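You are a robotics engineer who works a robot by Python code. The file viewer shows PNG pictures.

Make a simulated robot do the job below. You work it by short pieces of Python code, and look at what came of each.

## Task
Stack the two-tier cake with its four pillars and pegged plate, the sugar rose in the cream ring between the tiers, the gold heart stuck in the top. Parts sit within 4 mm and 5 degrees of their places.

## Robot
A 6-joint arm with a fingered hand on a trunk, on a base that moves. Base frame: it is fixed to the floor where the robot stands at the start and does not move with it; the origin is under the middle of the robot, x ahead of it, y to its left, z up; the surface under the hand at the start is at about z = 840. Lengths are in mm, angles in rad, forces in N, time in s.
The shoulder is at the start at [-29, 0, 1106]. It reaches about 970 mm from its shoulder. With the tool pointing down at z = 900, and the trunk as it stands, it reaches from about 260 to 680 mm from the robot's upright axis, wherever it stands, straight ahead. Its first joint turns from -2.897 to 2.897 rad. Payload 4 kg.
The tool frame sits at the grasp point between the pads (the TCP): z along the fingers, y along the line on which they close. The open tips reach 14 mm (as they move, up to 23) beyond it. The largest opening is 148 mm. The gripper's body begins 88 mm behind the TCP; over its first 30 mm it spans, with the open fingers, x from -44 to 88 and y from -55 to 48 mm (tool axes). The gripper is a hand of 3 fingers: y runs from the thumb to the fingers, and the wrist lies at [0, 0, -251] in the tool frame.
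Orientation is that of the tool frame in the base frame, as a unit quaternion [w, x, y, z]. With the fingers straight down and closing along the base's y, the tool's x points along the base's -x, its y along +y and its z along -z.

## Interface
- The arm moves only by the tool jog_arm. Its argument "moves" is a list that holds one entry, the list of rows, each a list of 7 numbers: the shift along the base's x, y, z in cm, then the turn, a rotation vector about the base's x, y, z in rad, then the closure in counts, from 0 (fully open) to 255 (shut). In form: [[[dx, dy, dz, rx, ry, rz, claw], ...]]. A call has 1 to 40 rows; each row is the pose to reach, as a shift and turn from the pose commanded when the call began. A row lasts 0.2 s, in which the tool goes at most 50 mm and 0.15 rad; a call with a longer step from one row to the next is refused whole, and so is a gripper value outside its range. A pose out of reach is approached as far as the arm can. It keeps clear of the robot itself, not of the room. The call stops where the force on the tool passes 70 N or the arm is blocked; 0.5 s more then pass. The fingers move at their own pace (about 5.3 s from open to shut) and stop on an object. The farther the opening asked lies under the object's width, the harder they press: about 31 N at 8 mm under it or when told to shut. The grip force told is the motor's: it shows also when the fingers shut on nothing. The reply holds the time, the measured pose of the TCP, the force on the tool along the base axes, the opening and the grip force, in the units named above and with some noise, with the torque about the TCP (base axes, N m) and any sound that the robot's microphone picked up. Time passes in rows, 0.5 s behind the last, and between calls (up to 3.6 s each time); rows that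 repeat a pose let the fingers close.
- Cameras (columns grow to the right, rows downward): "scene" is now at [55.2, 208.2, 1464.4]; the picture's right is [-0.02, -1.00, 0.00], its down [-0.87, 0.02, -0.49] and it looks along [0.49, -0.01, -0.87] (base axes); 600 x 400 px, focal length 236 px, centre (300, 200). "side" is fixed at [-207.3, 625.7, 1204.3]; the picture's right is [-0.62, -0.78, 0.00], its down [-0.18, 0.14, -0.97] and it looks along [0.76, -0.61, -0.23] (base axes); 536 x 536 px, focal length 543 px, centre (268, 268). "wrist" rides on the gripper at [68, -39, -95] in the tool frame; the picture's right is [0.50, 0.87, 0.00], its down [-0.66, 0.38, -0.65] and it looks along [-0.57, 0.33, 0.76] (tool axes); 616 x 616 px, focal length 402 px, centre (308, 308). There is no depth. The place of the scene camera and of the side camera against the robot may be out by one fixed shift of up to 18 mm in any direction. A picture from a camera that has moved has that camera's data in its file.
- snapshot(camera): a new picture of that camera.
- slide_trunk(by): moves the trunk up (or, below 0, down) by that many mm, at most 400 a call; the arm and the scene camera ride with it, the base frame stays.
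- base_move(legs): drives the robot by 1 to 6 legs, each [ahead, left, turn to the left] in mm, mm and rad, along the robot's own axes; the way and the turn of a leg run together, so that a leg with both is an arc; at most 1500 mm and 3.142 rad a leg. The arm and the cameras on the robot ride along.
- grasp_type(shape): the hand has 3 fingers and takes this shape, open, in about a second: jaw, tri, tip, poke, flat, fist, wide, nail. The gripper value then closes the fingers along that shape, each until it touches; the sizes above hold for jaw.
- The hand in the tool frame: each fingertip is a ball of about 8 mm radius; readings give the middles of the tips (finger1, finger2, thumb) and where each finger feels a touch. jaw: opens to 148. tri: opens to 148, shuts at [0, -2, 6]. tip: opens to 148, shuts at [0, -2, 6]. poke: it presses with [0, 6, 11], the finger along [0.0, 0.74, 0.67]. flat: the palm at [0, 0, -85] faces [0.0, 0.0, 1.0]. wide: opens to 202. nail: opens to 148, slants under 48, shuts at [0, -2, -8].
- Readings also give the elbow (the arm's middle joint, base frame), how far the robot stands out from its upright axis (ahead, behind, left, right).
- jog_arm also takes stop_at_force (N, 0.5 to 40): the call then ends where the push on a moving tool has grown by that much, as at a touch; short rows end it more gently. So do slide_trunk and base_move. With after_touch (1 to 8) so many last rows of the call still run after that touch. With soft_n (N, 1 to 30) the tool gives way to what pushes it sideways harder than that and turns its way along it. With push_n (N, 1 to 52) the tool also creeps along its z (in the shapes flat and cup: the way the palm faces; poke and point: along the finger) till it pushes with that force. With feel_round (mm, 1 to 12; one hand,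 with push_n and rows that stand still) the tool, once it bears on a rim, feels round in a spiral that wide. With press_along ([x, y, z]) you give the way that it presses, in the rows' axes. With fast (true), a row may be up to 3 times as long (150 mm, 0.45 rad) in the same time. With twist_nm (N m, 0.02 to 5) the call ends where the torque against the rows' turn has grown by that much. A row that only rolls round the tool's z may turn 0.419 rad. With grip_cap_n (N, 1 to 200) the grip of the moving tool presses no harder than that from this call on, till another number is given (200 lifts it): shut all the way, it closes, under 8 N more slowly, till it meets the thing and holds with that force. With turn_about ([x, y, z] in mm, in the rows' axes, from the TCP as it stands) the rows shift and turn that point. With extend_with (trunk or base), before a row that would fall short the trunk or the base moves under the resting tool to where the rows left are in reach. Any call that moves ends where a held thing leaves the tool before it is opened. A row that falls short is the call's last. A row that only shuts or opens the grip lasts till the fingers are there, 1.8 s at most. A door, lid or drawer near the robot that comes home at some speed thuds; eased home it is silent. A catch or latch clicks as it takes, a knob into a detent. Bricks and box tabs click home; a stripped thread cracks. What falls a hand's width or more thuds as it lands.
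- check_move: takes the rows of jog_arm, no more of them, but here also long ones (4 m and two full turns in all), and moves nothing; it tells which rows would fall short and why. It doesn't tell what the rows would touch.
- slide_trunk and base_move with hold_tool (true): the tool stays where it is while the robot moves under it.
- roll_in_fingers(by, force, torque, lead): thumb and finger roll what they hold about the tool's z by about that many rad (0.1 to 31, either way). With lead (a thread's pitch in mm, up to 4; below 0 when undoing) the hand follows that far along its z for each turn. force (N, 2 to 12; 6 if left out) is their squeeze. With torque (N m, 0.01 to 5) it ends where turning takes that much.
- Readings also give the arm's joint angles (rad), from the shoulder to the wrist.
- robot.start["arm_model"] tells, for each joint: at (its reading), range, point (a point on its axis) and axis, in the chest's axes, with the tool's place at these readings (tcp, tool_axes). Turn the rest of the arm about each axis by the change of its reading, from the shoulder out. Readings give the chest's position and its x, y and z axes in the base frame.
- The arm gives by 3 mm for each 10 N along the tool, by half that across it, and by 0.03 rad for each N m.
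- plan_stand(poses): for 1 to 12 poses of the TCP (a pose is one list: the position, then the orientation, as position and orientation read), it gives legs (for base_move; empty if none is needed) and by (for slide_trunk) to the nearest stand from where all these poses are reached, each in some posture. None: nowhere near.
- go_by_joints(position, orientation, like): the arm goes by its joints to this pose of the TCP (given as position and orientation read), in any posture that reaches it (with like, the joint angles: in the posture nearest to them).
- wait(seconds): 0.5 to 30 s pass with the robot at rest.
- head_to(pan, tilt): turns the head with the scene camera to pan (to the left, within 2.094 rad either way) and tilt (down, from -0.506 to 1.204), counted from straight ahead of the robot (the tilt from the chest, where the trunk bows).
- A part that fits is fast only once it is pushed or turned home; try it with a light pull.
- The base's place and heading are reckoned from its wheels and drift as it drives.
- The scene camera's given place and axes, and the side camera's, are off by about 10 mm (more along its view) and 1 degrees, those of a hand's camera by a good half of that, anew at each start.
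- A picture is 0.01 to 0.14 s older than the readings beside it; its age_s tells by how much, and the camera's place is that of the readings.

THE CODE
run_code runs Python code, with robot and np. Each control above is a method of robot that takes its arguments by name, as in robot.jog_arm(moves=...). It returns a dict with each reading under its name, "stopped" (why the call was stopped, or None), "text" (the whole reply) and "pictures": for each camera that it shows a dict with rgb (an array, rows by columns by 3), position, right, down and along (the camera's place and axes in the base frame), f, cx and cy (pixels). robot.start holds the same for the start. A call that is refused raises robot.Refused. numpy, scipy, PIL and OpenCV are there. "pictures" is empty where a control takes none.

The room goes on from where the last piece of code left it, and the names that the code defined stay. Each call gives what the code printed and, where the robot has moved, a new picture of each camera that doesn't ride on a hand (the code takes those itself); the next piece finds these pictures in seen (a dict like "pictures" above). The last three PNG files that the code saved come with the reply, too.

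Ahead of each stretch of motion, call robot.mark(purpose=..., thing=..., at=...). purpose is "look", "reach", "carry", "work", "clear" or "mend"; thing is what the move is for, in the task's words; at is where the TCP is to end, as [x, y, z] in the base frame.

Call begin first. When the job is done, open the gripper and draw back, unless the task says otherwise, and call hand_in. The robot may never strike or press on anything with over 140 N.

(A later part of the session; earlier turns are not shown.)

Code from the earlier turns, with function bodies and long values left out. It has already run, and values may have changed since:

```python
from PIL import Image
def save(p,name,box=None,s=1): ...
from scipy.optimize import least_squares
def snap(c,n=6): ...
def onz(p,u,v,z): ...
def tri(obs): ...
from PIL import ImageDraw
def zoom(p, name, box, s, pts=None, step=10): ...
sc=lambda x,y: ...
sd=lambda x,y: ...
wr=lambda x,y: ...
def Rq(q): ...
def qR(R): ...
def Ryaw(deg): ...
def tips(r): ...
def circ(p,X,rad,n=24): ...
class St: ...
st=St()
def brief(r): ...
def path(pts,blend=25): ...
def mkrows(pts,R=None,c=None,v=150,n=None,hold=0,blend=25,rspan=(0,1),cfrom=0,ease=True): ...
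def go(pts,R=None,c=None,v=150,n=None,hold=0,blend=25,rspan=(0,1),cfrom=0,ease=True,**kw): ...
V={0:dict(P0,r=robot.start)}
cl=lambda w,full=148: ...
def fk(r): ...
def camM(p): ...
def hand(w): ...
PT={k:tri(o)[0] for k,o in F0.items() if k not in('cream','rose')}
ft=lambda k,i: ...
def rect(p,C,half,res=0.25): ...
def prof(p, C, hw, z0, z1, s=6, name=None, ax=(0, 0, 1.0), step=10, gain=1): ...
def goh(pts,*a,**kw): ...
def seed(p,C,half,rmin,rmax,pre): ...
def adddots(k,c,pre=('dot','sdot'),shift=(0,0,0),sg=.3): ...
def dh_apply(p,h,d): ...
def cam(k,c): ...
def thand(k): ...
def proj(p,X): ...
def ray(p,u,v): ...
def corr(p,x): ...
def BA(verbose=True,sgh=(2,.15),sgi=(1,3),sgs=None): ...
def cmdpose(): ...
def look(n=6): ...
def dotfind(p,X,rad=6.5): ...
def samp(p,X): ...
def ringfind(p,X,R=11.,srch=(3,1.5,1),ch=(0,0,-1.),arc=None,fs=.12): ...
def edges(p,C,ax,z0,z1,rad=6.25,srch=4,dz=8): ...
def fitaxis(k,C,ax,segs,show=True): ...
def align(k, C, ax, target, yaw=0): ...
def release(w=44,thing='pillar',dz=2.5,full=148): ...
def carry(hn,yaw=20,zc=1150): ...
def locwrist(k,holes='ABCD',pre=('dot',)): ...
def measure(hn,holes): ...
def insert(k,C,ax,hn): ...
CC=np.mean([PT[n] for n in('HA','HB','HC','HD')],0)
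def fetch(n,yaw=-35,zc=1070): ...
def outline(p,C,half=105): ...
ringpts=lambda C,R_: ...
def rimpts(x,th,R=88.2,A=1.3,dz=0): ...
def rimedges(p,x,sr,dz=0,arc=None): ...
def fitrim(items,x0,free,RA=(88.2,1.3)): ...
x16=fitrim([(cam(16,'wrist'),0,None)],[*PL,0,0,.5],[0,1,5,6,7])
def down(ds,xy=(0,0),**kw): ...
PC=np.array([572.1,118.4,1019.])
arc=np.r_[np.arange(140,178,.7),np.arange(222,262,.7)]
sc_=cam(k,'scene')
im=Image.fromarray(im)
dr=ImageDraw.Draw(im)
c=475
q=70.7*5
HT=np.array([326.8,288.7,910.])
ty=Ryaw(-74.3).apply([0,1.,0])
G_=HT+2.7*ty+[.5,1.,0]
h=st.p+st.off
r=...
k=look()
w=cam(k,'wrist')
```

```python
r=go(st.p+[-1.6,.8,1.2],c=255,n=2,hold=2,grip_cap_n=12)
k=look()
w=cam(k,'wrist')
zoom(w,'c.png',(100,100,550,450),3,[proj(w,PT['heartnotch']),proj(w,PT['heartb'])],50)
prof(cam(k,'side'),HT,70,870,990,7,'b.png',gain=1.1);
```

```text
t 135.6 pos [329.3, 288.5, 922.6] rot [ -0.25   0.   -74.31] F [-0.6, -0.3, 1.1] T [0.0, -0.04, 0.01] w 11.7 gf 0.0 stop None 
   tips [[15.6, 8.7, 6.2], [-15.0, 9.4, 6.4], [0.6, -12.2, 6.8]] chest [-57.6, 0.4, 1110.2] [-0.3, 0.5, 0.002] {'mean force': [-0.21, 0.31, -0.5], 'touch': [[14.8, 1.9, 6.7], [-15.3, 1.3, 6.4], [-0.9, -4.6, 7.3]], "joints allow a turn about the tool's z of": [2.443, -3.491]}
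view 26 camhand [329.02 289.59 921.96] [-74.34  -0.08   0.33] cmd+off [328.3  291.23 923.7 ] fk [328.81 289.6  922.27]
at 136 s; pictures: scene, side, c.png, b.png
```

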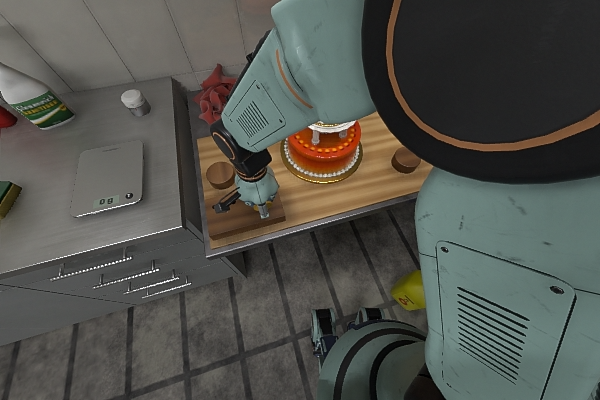

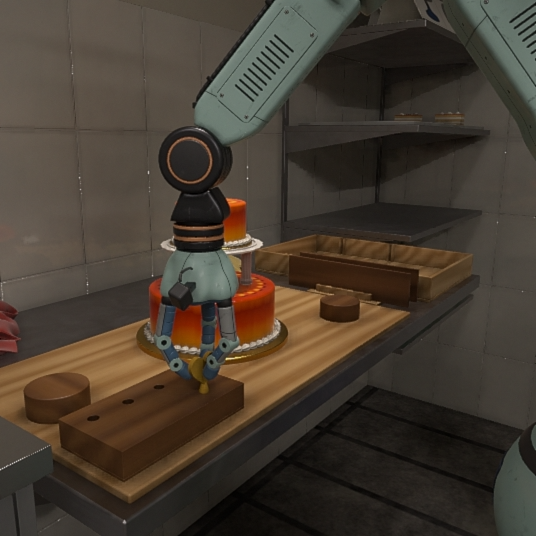

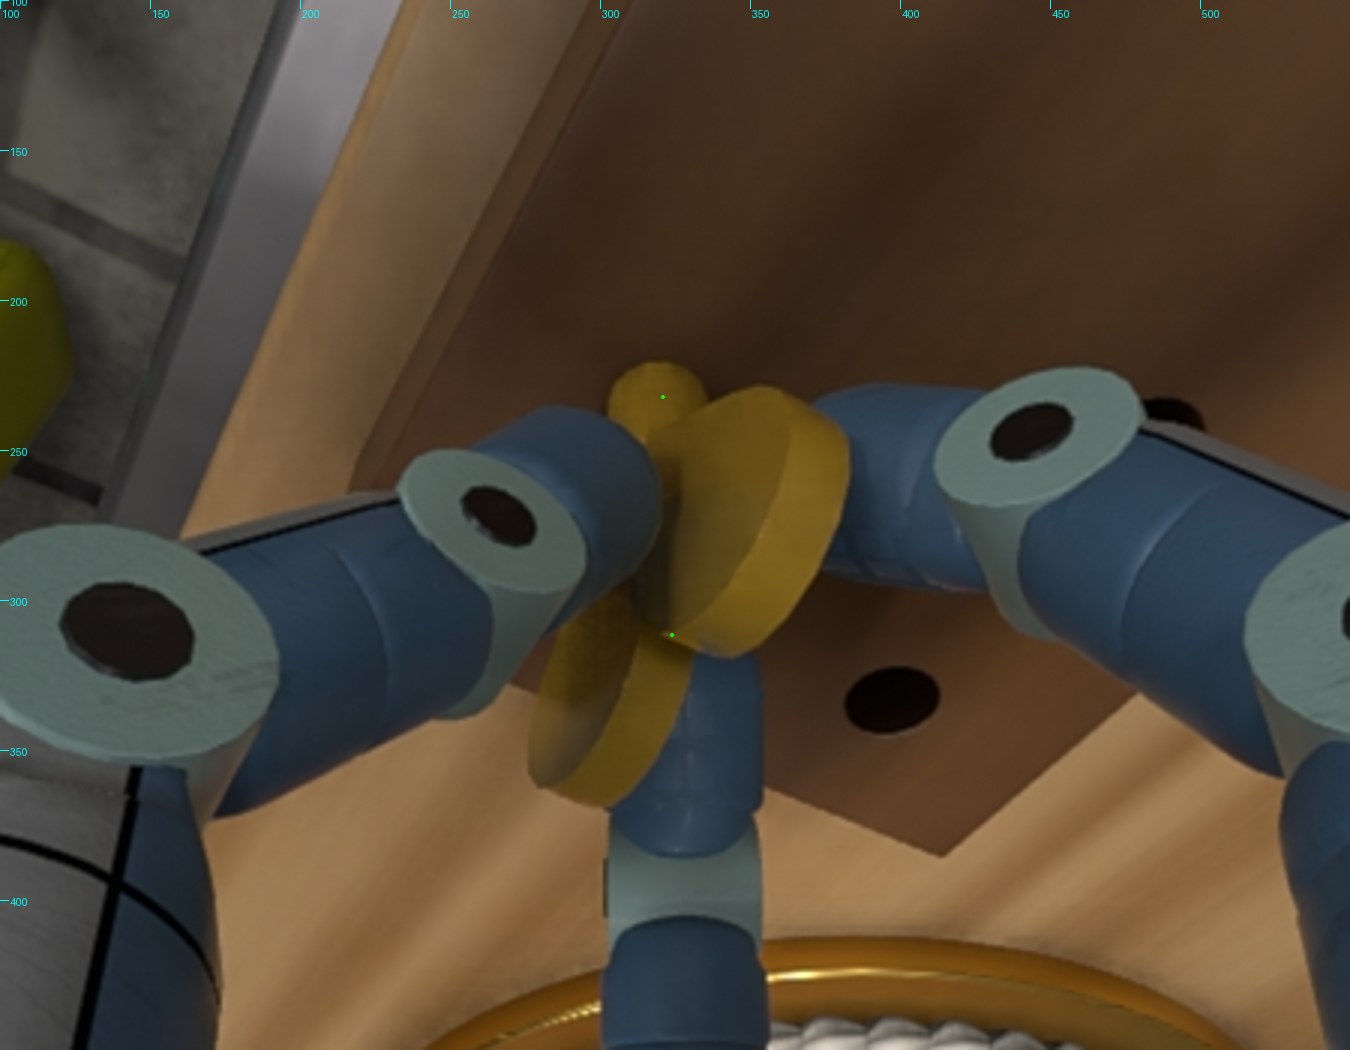

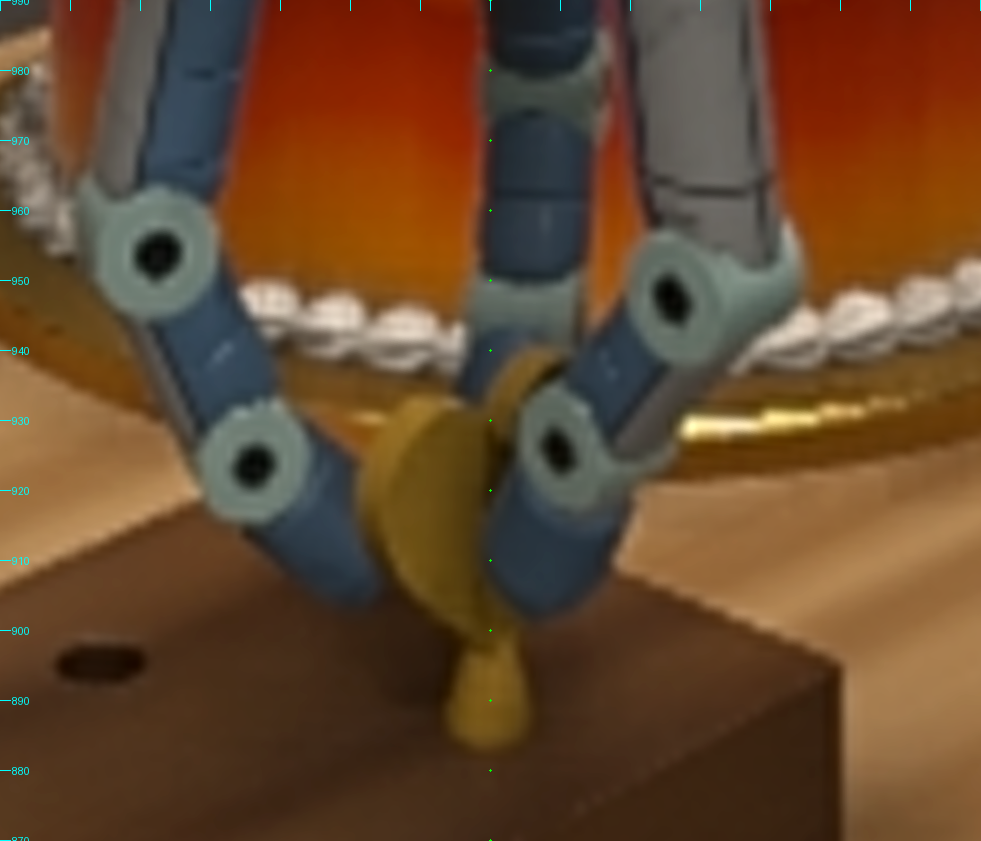

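```python
r=go(st.p,c=255,n=1,hold=2)
assert r['gripper_force']>6
TH=np.array([572.3,119.,1092.]);h=st.p+st.off;G_=TH+1.7*ty+[-.5,1.,0]
pts=[[h[0],h[1],1192],[G_[0],G_[1],1192],[G_[0],G_[1],1174]]
rows=mkrows(np.array(pts)-st.off,n=22,blend=110)[0];t_=robot.check_move(moves=[rows])['text'];print(t_);assert t_.startswith('every')
robot.mark(purpose='carry',thing='gold heart',at=[float(G_[0]),float(G_[1]),1130])
r=goh(pts,n=22,blend=110,hold=1)
k=look(12)
w=cam(k,'wrist')
zoom(w,'c.png',(150,50,500,400),3,[proj(w,TH)],50)
Image.fromarray(np.hstack([prof(cam(k,c),TH,25,1075,1195,8,gain=1.4) for c in['side','scene','wrist']])).save('a.png')
```

```text
t 136.5 pos [329.1, 288.4, 922.5] rot [ -0.37   0.12 -74.31] F [-0.3, 0.0, 0.5] T [-0.04, 0.05, 0.01] w 7.9 gf 11.9 stop None 
   tips [[7.4, 7.0, 3.1], [-7.1, 7.1, 2.5], [0.0, -9.2, 6.2]] chest [-57.7, 0.4, 1110.2] [-0.3, 0.5, 0.002] {'mean force': [-0.82, -0.24, 0.27], 'touch': [[6.0, 2.1, 2.3], [-6.1, 1.9, 3.4], [0.2, -4.6, 6.3]], "joints allow a turn about the tool's z of": [2.443, -3.491]}
every row is in reach
fingertips at the last pose, as now bent (base frame): [[578.0, 127.0, 1171.0], [582.0, 114.0, 1171.0], [563.0, 116.0, 1168.0]]
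t 141.2 pos [573.3, 117.4, 1175.2] rot [  0.     0.   -74.31] F [-0.1, 0.1, 0.1] T [0.02, -0.01, -0.04] w 7.9 gf 12.1 stop None 
   tips [[7.5, 6.1, 4.4], [-7.2, 5.9, 4.0], [0.0, -9.2, 6.2]] chest [-57.6, 0.4, 1110.2] [-0.3, 0.5, 0.002] {'touch': [[7.2, 1.4, 4.8], [-6.3, 1.3, 5.1], [-0.5, -4.1, 5.5]], "joints allow a turn about the tool's z of": [2.967, -2.793]}
view 27 camhand [ 575.1   117.79 1172.87] [-74.31   0.02   0.11] cmd+off [ 573.44  120.46 1174.  ] fk [ 574.03  119.81 1173.3 ]
at 141 s; pictures: scene, side, c.png, a.png
```

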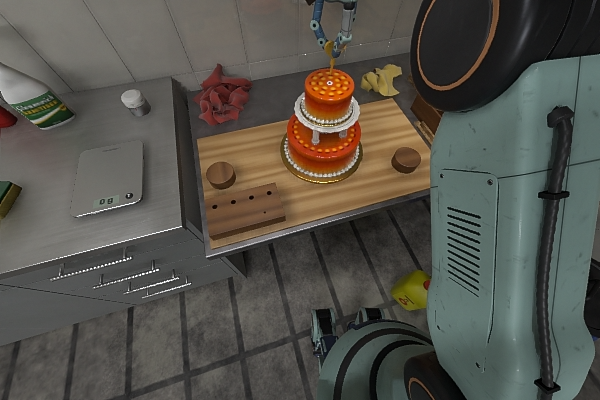

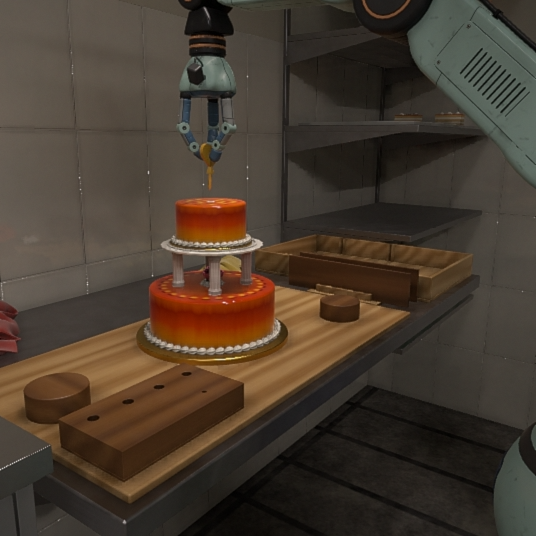

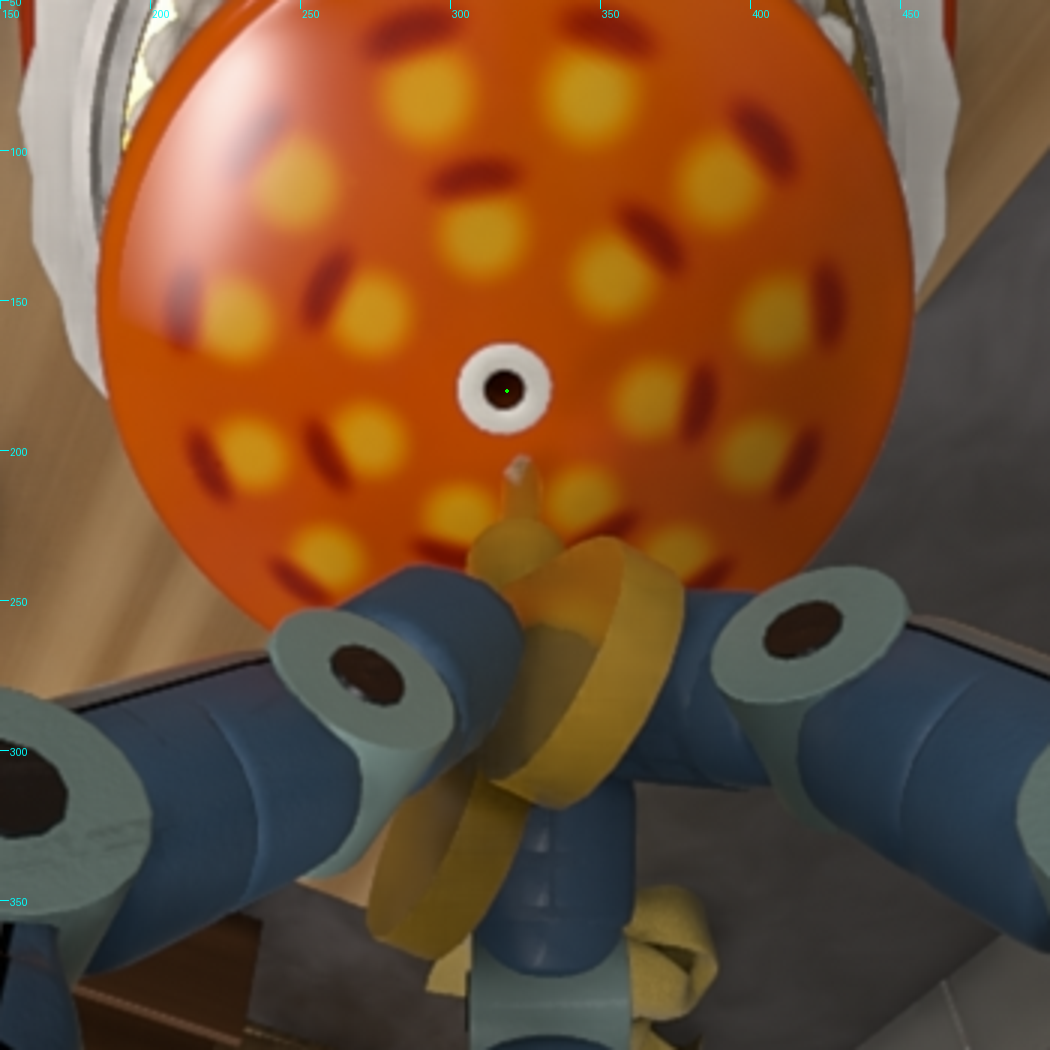

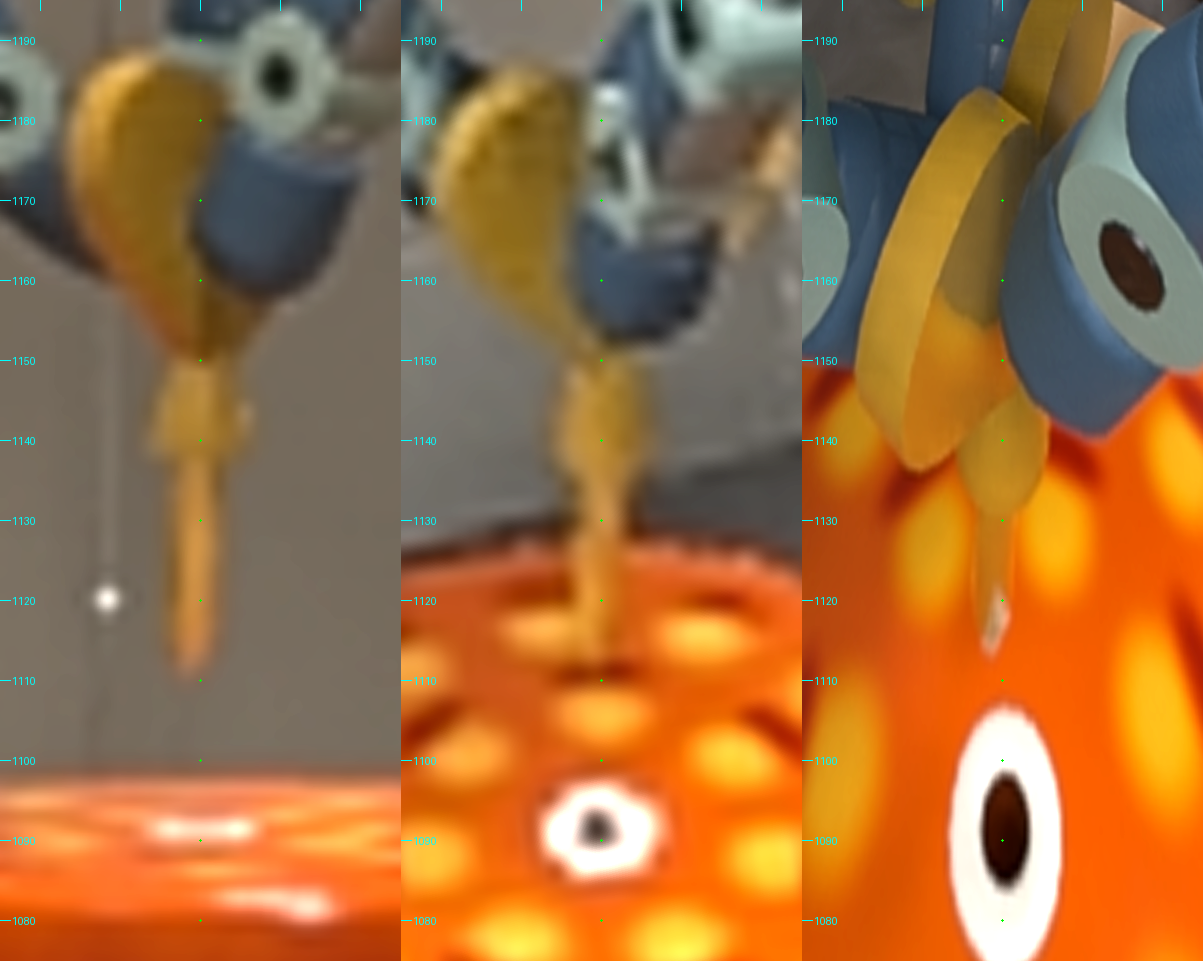

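```python
Xh,R_=ringfind(w,[*TH[:2],1091.4],6.9);print('hole',Xh,R_)
w25=cam(25,'wrist')
def fixcirc(p,X,R0,arc):
    X1,R1=ringfind(p,X,R0,srch=(1.2,.8,.5),ch=None,arc=arc);Q=ringfind.Q
    s=least_squares(lambda x:np.linalg.norm(Q[:,:2]-x,axis=1)-R0,X1[:2],loss='cauchy',f_scale=.15);return X1,R1,s.x
print('knob before',fixcirc(w25,[326.8,288.7,887],5.6,np.arange(70,230,3.)))
print('knob now',fixcirc(w,onz(w,150+516/3,50+558/3,1139.5),5.6,np.arange(60,220,3.)))
print('tip',onz(w,150+521.5/3,50+462/3,1111))
ims=[]
for p_,box in[(w25,(260,205,395,375)),(w,(260,195,395,375))]:
    q=dict(p_);a=p_['rgb'].astype(float);sub=a[box[1]:box[3],box[0]:box[2]];q['rgb']=np.clip(a/np.percentile(sub,97,axis=(0,1))*230,0,255).astype('u1');zoom(q,'t.png',box,6);ims.append(np.array(Image.open('t.png')))
Image.fromarray(np.hstack([np.pad(ims[0],((0,60),(0,0),(0,0))),ims[1]])).save('a.png')
```

```text
hole [ 572.09  118.66 1091.4 ] 6.944157806143707
knob before (array([327.05, 288.17, 887.  ]), np.float64(5.951497036910113), array([326.68, 288.38]))
knob now (array([ 573.14,  118.42, 1139.5 ]), np.float64(5.9487347095863), array([572.79, 118.65]))
tip [ 574.85  118.73 1111.  ]
at 141 s; pictures: t.png, a.png
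```

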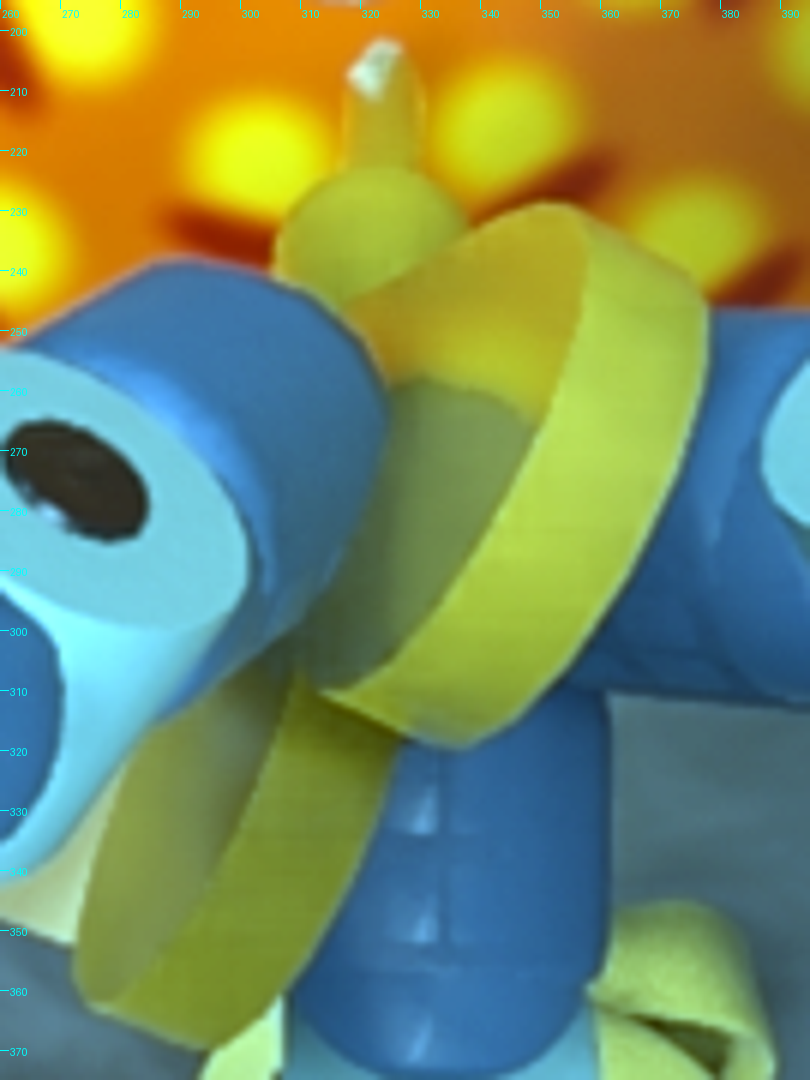

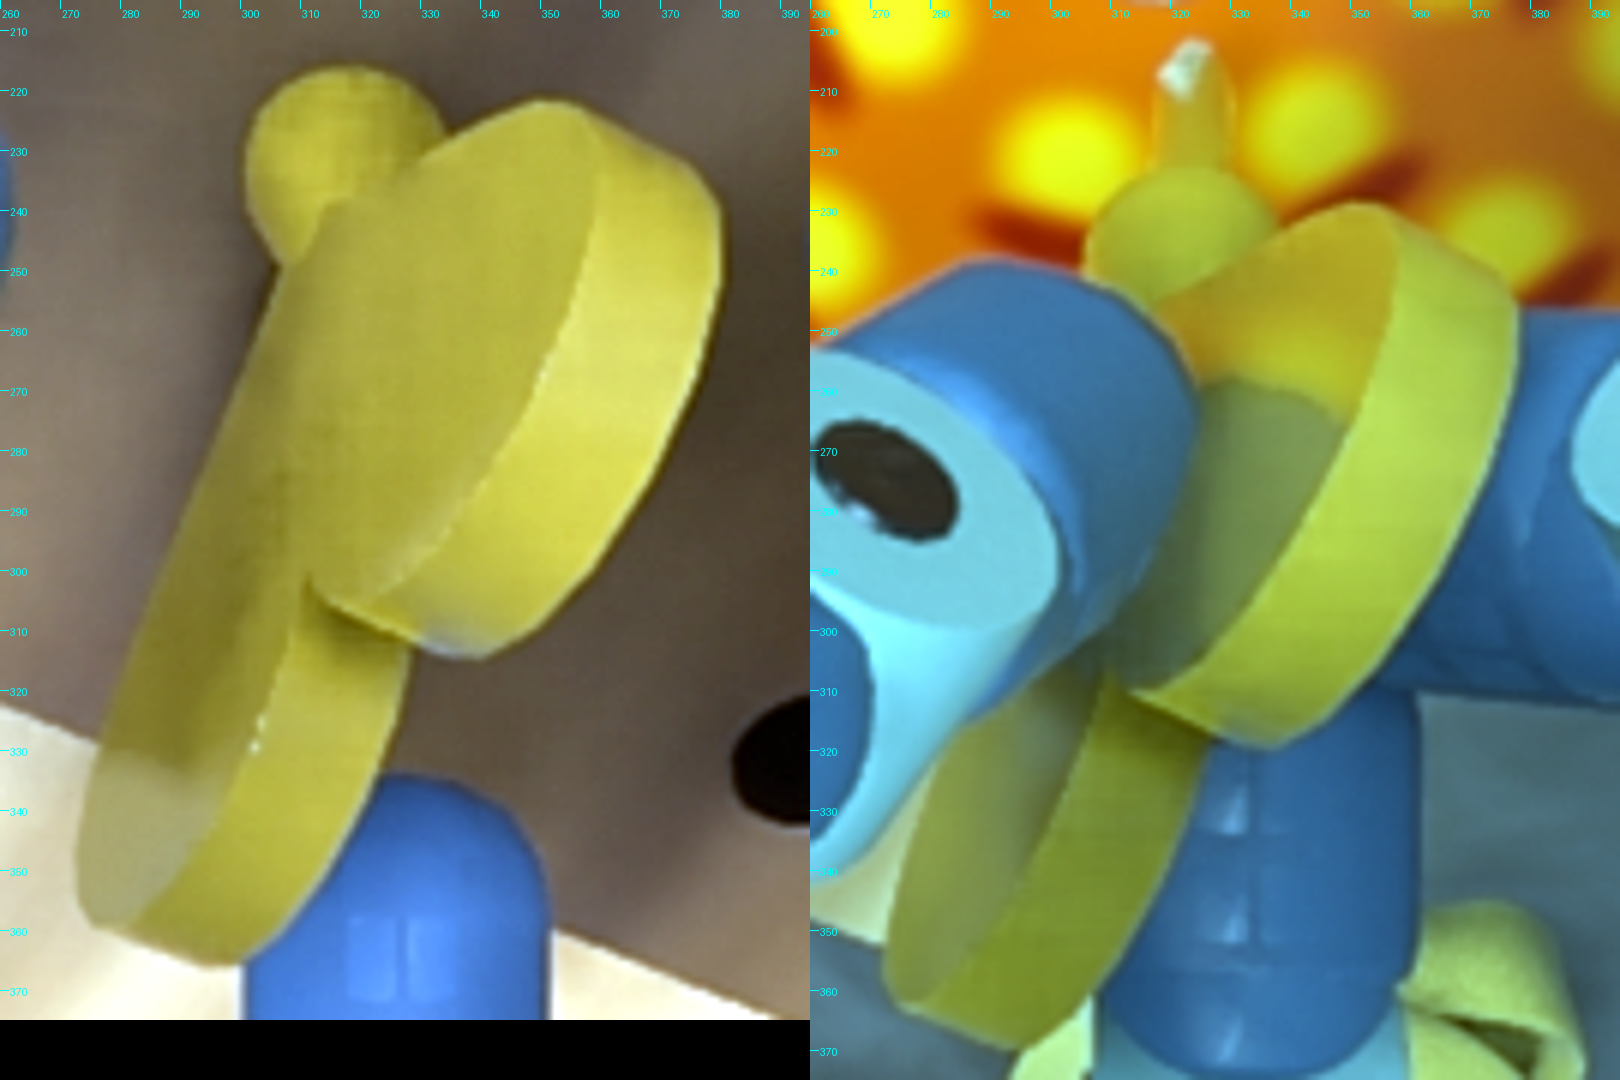

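```python
n0=onz(w25,320.7,308.3,929.1);n1=onz(w,319.0,314.2,1181.6)
k0=np.array([327.05,288.17,887]);k1=np.array([573.14,118.42,1139.5])
print(n0,n1,np.degrees((n0-k0)[:2]/42.1),np.degrees((n1-k1)[:2]/42.1))
tp=np.array([574.85,118.73,1111]);print(np.degrees((k1-tp)[:2]/28.5),np.degrees((n1-tp)[:2]/70.6))
print(thand(k)[0])
```

```text
[326.67 288.64 929.1 ] [ 570.96  117.59 1181.6 ] [-0.52  0.65] [-2.97 -1.13]
[-3.44 -0.62] [-3.16 -0.93]
[ 574.35  119.2  1173.17]
at 141 s; pictures: none, as the robot has not moved
```

```python
axh=np.r_[np.radians([-2.85,-1.2]),1];axh/=np.linalg.norm(axh)
p,R=align(k,np.array([574.6,118.95,1110.5]),axh,[Xh[0],Xh[1],1091.4+3.5]);print(p-st.p)
r=go(p,R=R,n=4,hold=1)
k=look(12)
w=cam(k,'wrist')
zoom(w,'c.png',(260,160,395,320),7,None,10)
Image.fromarray(np.hstack([prof(cam(k,c),TH,25,1075,1180,8,gain=1.2) for c in['side','scene','wrist']])).save('a.png')
```

```text
[  0.61   1.02 -15.68]
t 142.4 pos [573.0, 119.4, 1158.7] rot [ -2.58   1.48 -74.3 ] F [0.0, -0.2, 0.0] T [0.02, -0.03, -0.04] w 7.9 gf 12.3 stop None 
   tips [[7.5, 6.1, 4.4], [-7.2, 5.9, 4.0], [0.0, -9.2, 6.2]] chest [-57.7, 0.4, 1110.2] [-0.3, 0.5, 0.002] {'touch': [[7.0, 0.5, 4.7], [-7.5, 0.2, 6.6], [0.0, -4.8, 7.0]], "joints allow a turn about the tool's z of": [2.967, -2.793]}
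view 28 camhand [ 573.86  119.38 1157.75] [-74.36  -1.11   2.58] cmd+off [ 574.04  121.48 1158.32] fk [ 574.05  120.63 1157.76]
at 142 s; pictures: scene, side, c.png, a.png
```

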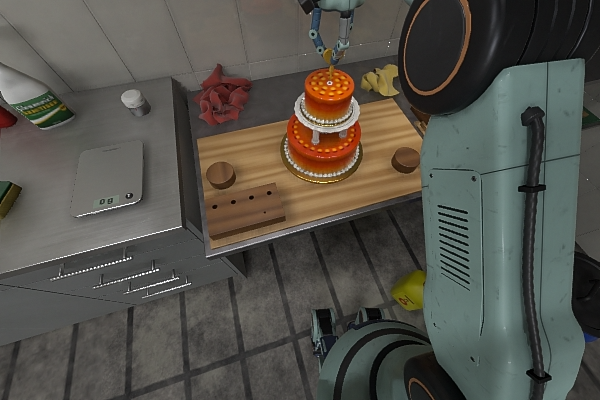

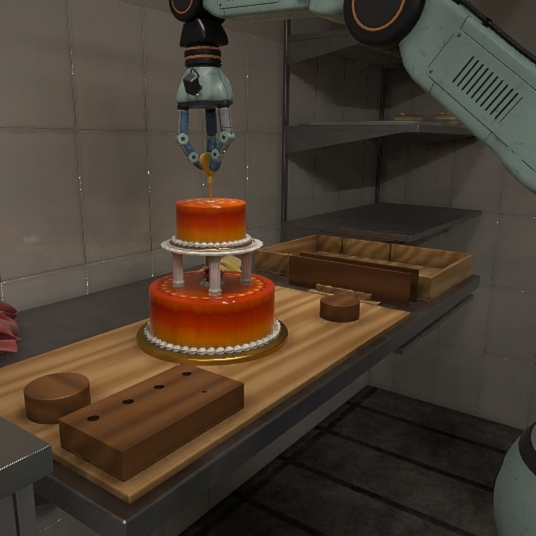

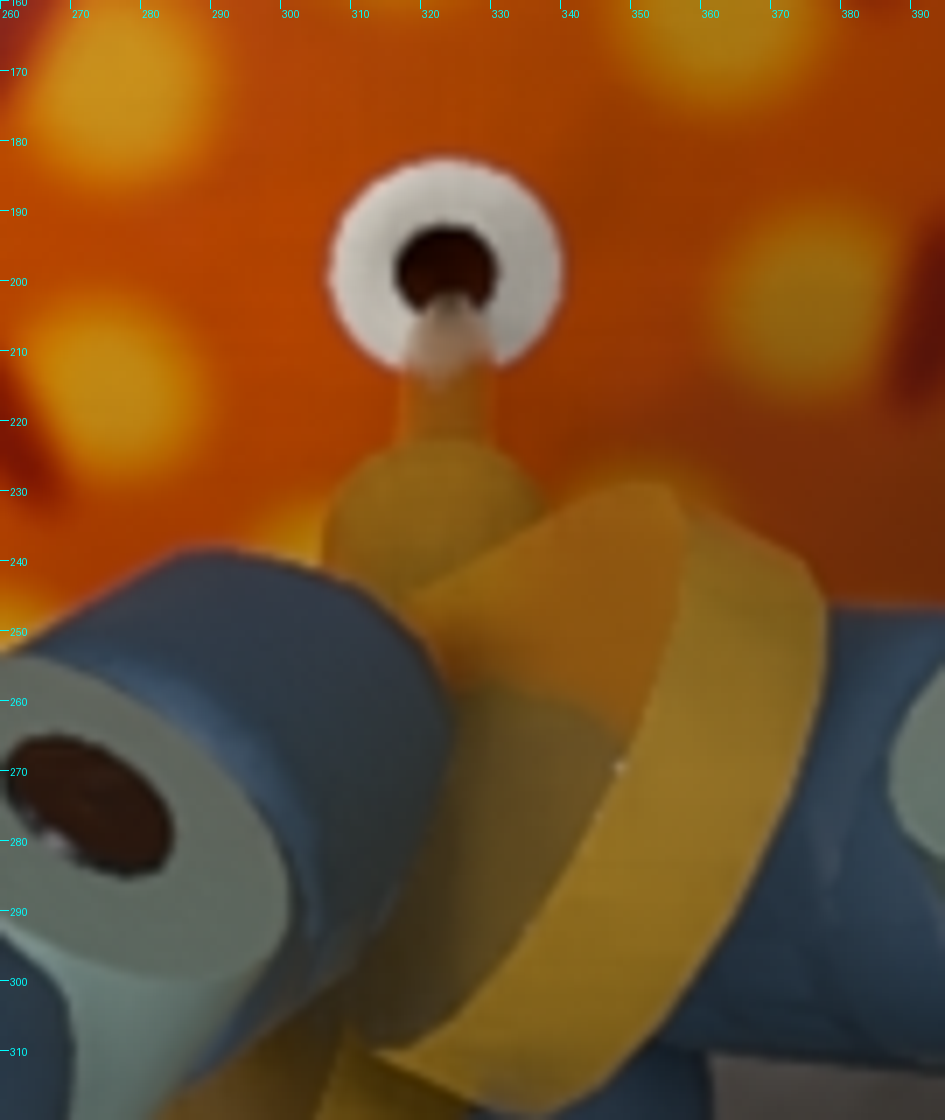

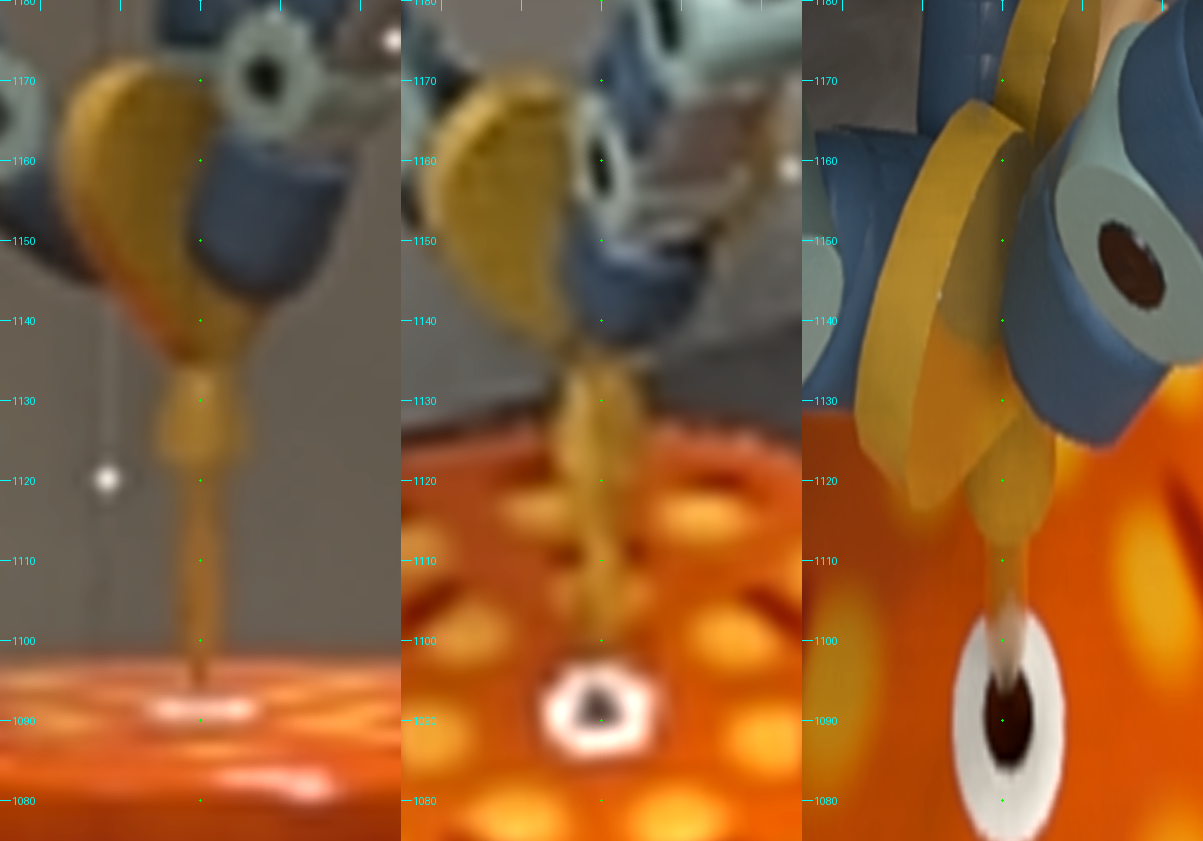

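```python
robot.mark(purpose='work',thing='gold heart',at=[float(a) for a in st.p-[0,0,31]])
r=down([2,4,6,9,13,17,21,25,28,30,31.5,32.5,33.3],xy=(-.4,.3),stop_at_force=4)
k=look(12)
w=cam(k,'wrist')
zoom(w,'c.png',(260,160,395,320),7,None,10)
Image.fromarray(np.hstack([prof(cam(k,c),TH,25,1075,1160,8,gain=1.2) for c in['side','scene','wrist']])).save('a.png')
```

```text
t 145.8 pos [573.8, 120.9, 1126.9] rot [ -2.58   1.48 -74.3 ] F [0.4, -0.1, 1.1] T [0.01, 0.04, 0.04] w 7.9 gf 12.1 stop stopped in row 13: the force on the tool changed by as much as was asked; the commanded pose now lies on the row's line, as far along as the tool got 
   tips [[7.5, 6.1, 4.4], [-7.2, 5.9, 4.0], [0.0, -9.2, 6.2]] chest [-57.7, 0.4, 1110.2] [-0.3, 0.5, 0.002] {'touch': [[7.3, 0.2, 5.9], [-7.2, 1.3, 5.6], [0.1, -4.7, 5.7]], "joints allow a turn about the tool's z of": [2.967, -2.793], 'stopped in row 13': "the force on the tool changed by as much as was asked; the commanded pose now lies on the row's line, as far along as the tool got"}
   cmd [ 572.85  118.92 1125.85]
view 29 camhand [ 573.55  121.24 1126.31] [-74.35  -1.07   2.59] cmd+off [ 573.43  121.76 1126.1 ] fk [ 573.35  121.46 1126.21]
at 146 s; pictures: scene, side, c.png, a.png
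```

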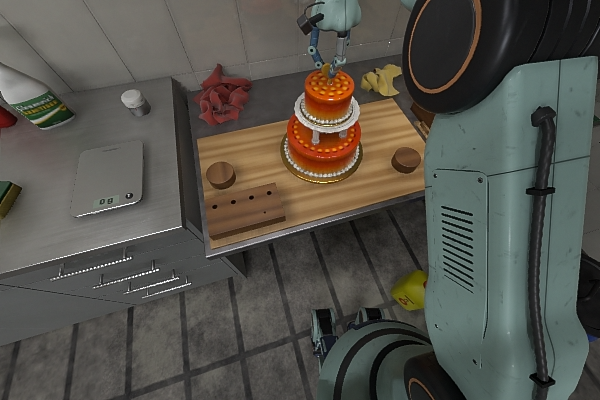

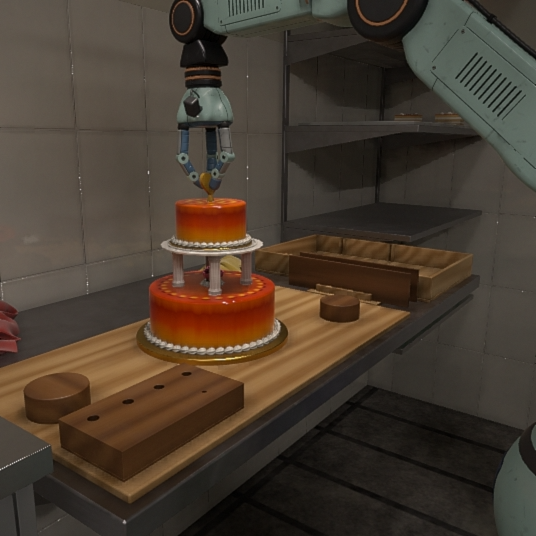

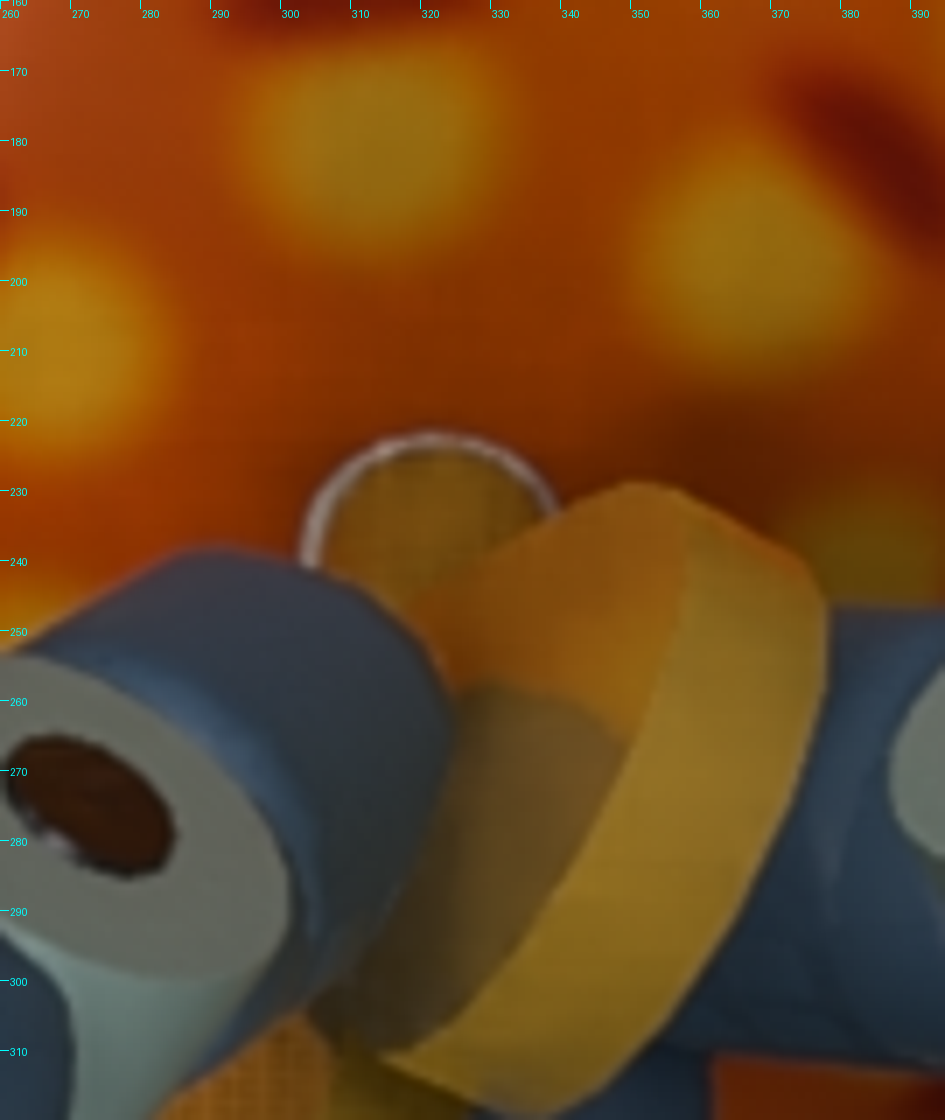

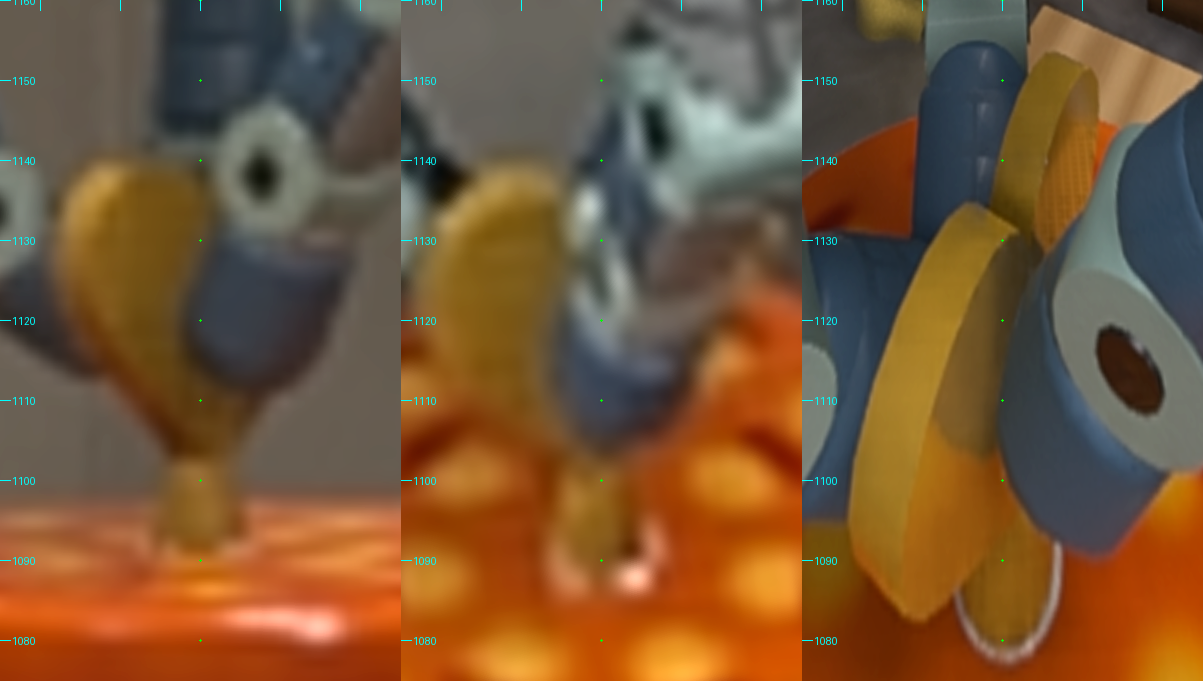

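```python
r=release(56,'gold heart',0,full=202);assert r['width']>45
h=st.p+st.off
robot.mark(purpose='clear',thing='gold heart',at=[440,240,1205])
r=goh([[h[0],h[1],1200],[440,240,1205]],R=Ryaw(-74.3),c=cl(148,202),cfrom=.25,n=11,blend=30,rspan=(.3,1),hold=1)
k=look(12)
w=cam(k,'wrist')
zoom(w,'c.png',(130,70,510,450),3,[proj(w,[*CC[:2],z]) for z in(1091.4,1135.4)],50)
prof(cam(k,'side'),CC,135,835,1160,4,'a.png',gain=1.2,step=20)
Image.fromarray(np.abs(V[k]['side']['rgb'].astype(int)-V[0]['side']['rgb']).clip(0,85).astype('u1')*3).resize((1072,1072)).save('b.png')
```

```text
t 147.7 pos [573.9, 120.9, 1126.7] rot [ -2.58   1.48 -74.3 ] F [-0.8, 0.1, -0.7] T [0.03, -0.02, 0.02] w 56.2 gf 0.0 stop None 
   tips [[30.1, 17.9, 5.7], [-30.7, 17.8, 6.1], [-0.2, -35.9, 5.9]] chest [-57.6, 0.4, 1110.2] [-0.3, 0.5, 0.002] {'mean force': [0.01, 0.09, 0.34], "joints allow a turn about the tool's z of": [2.967, -2.793]}
t 150.6 pos [438.5, 238.7, 1204.6] rot [  0.    -0.37 -74.47] F [0.4, 0.4, 0.5] T [0.0, -0.01, -0.02] w 148.2 gf 0.0 stop None 
   tips [[71.7, 41.3, 6.7], [-71.1, 41.2, 6.3], [-0.1, -82.1, 6.1]] chest [-57.8, 0.4, 1110.2] [-0.3, 0.5, 0.002] {"joints allow a turn about the tool's z of": [2.618, -3.142]}
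view 30 camhand [ 439.31  239.72 1203.27] [-74.39  -0.09  -0.18] cmd+off [ 440.  240. 1205.] fk [ 438.42  239.8  1203.34]
at 151 s; pictures: scene, side, c.png, a.png, b.png
```

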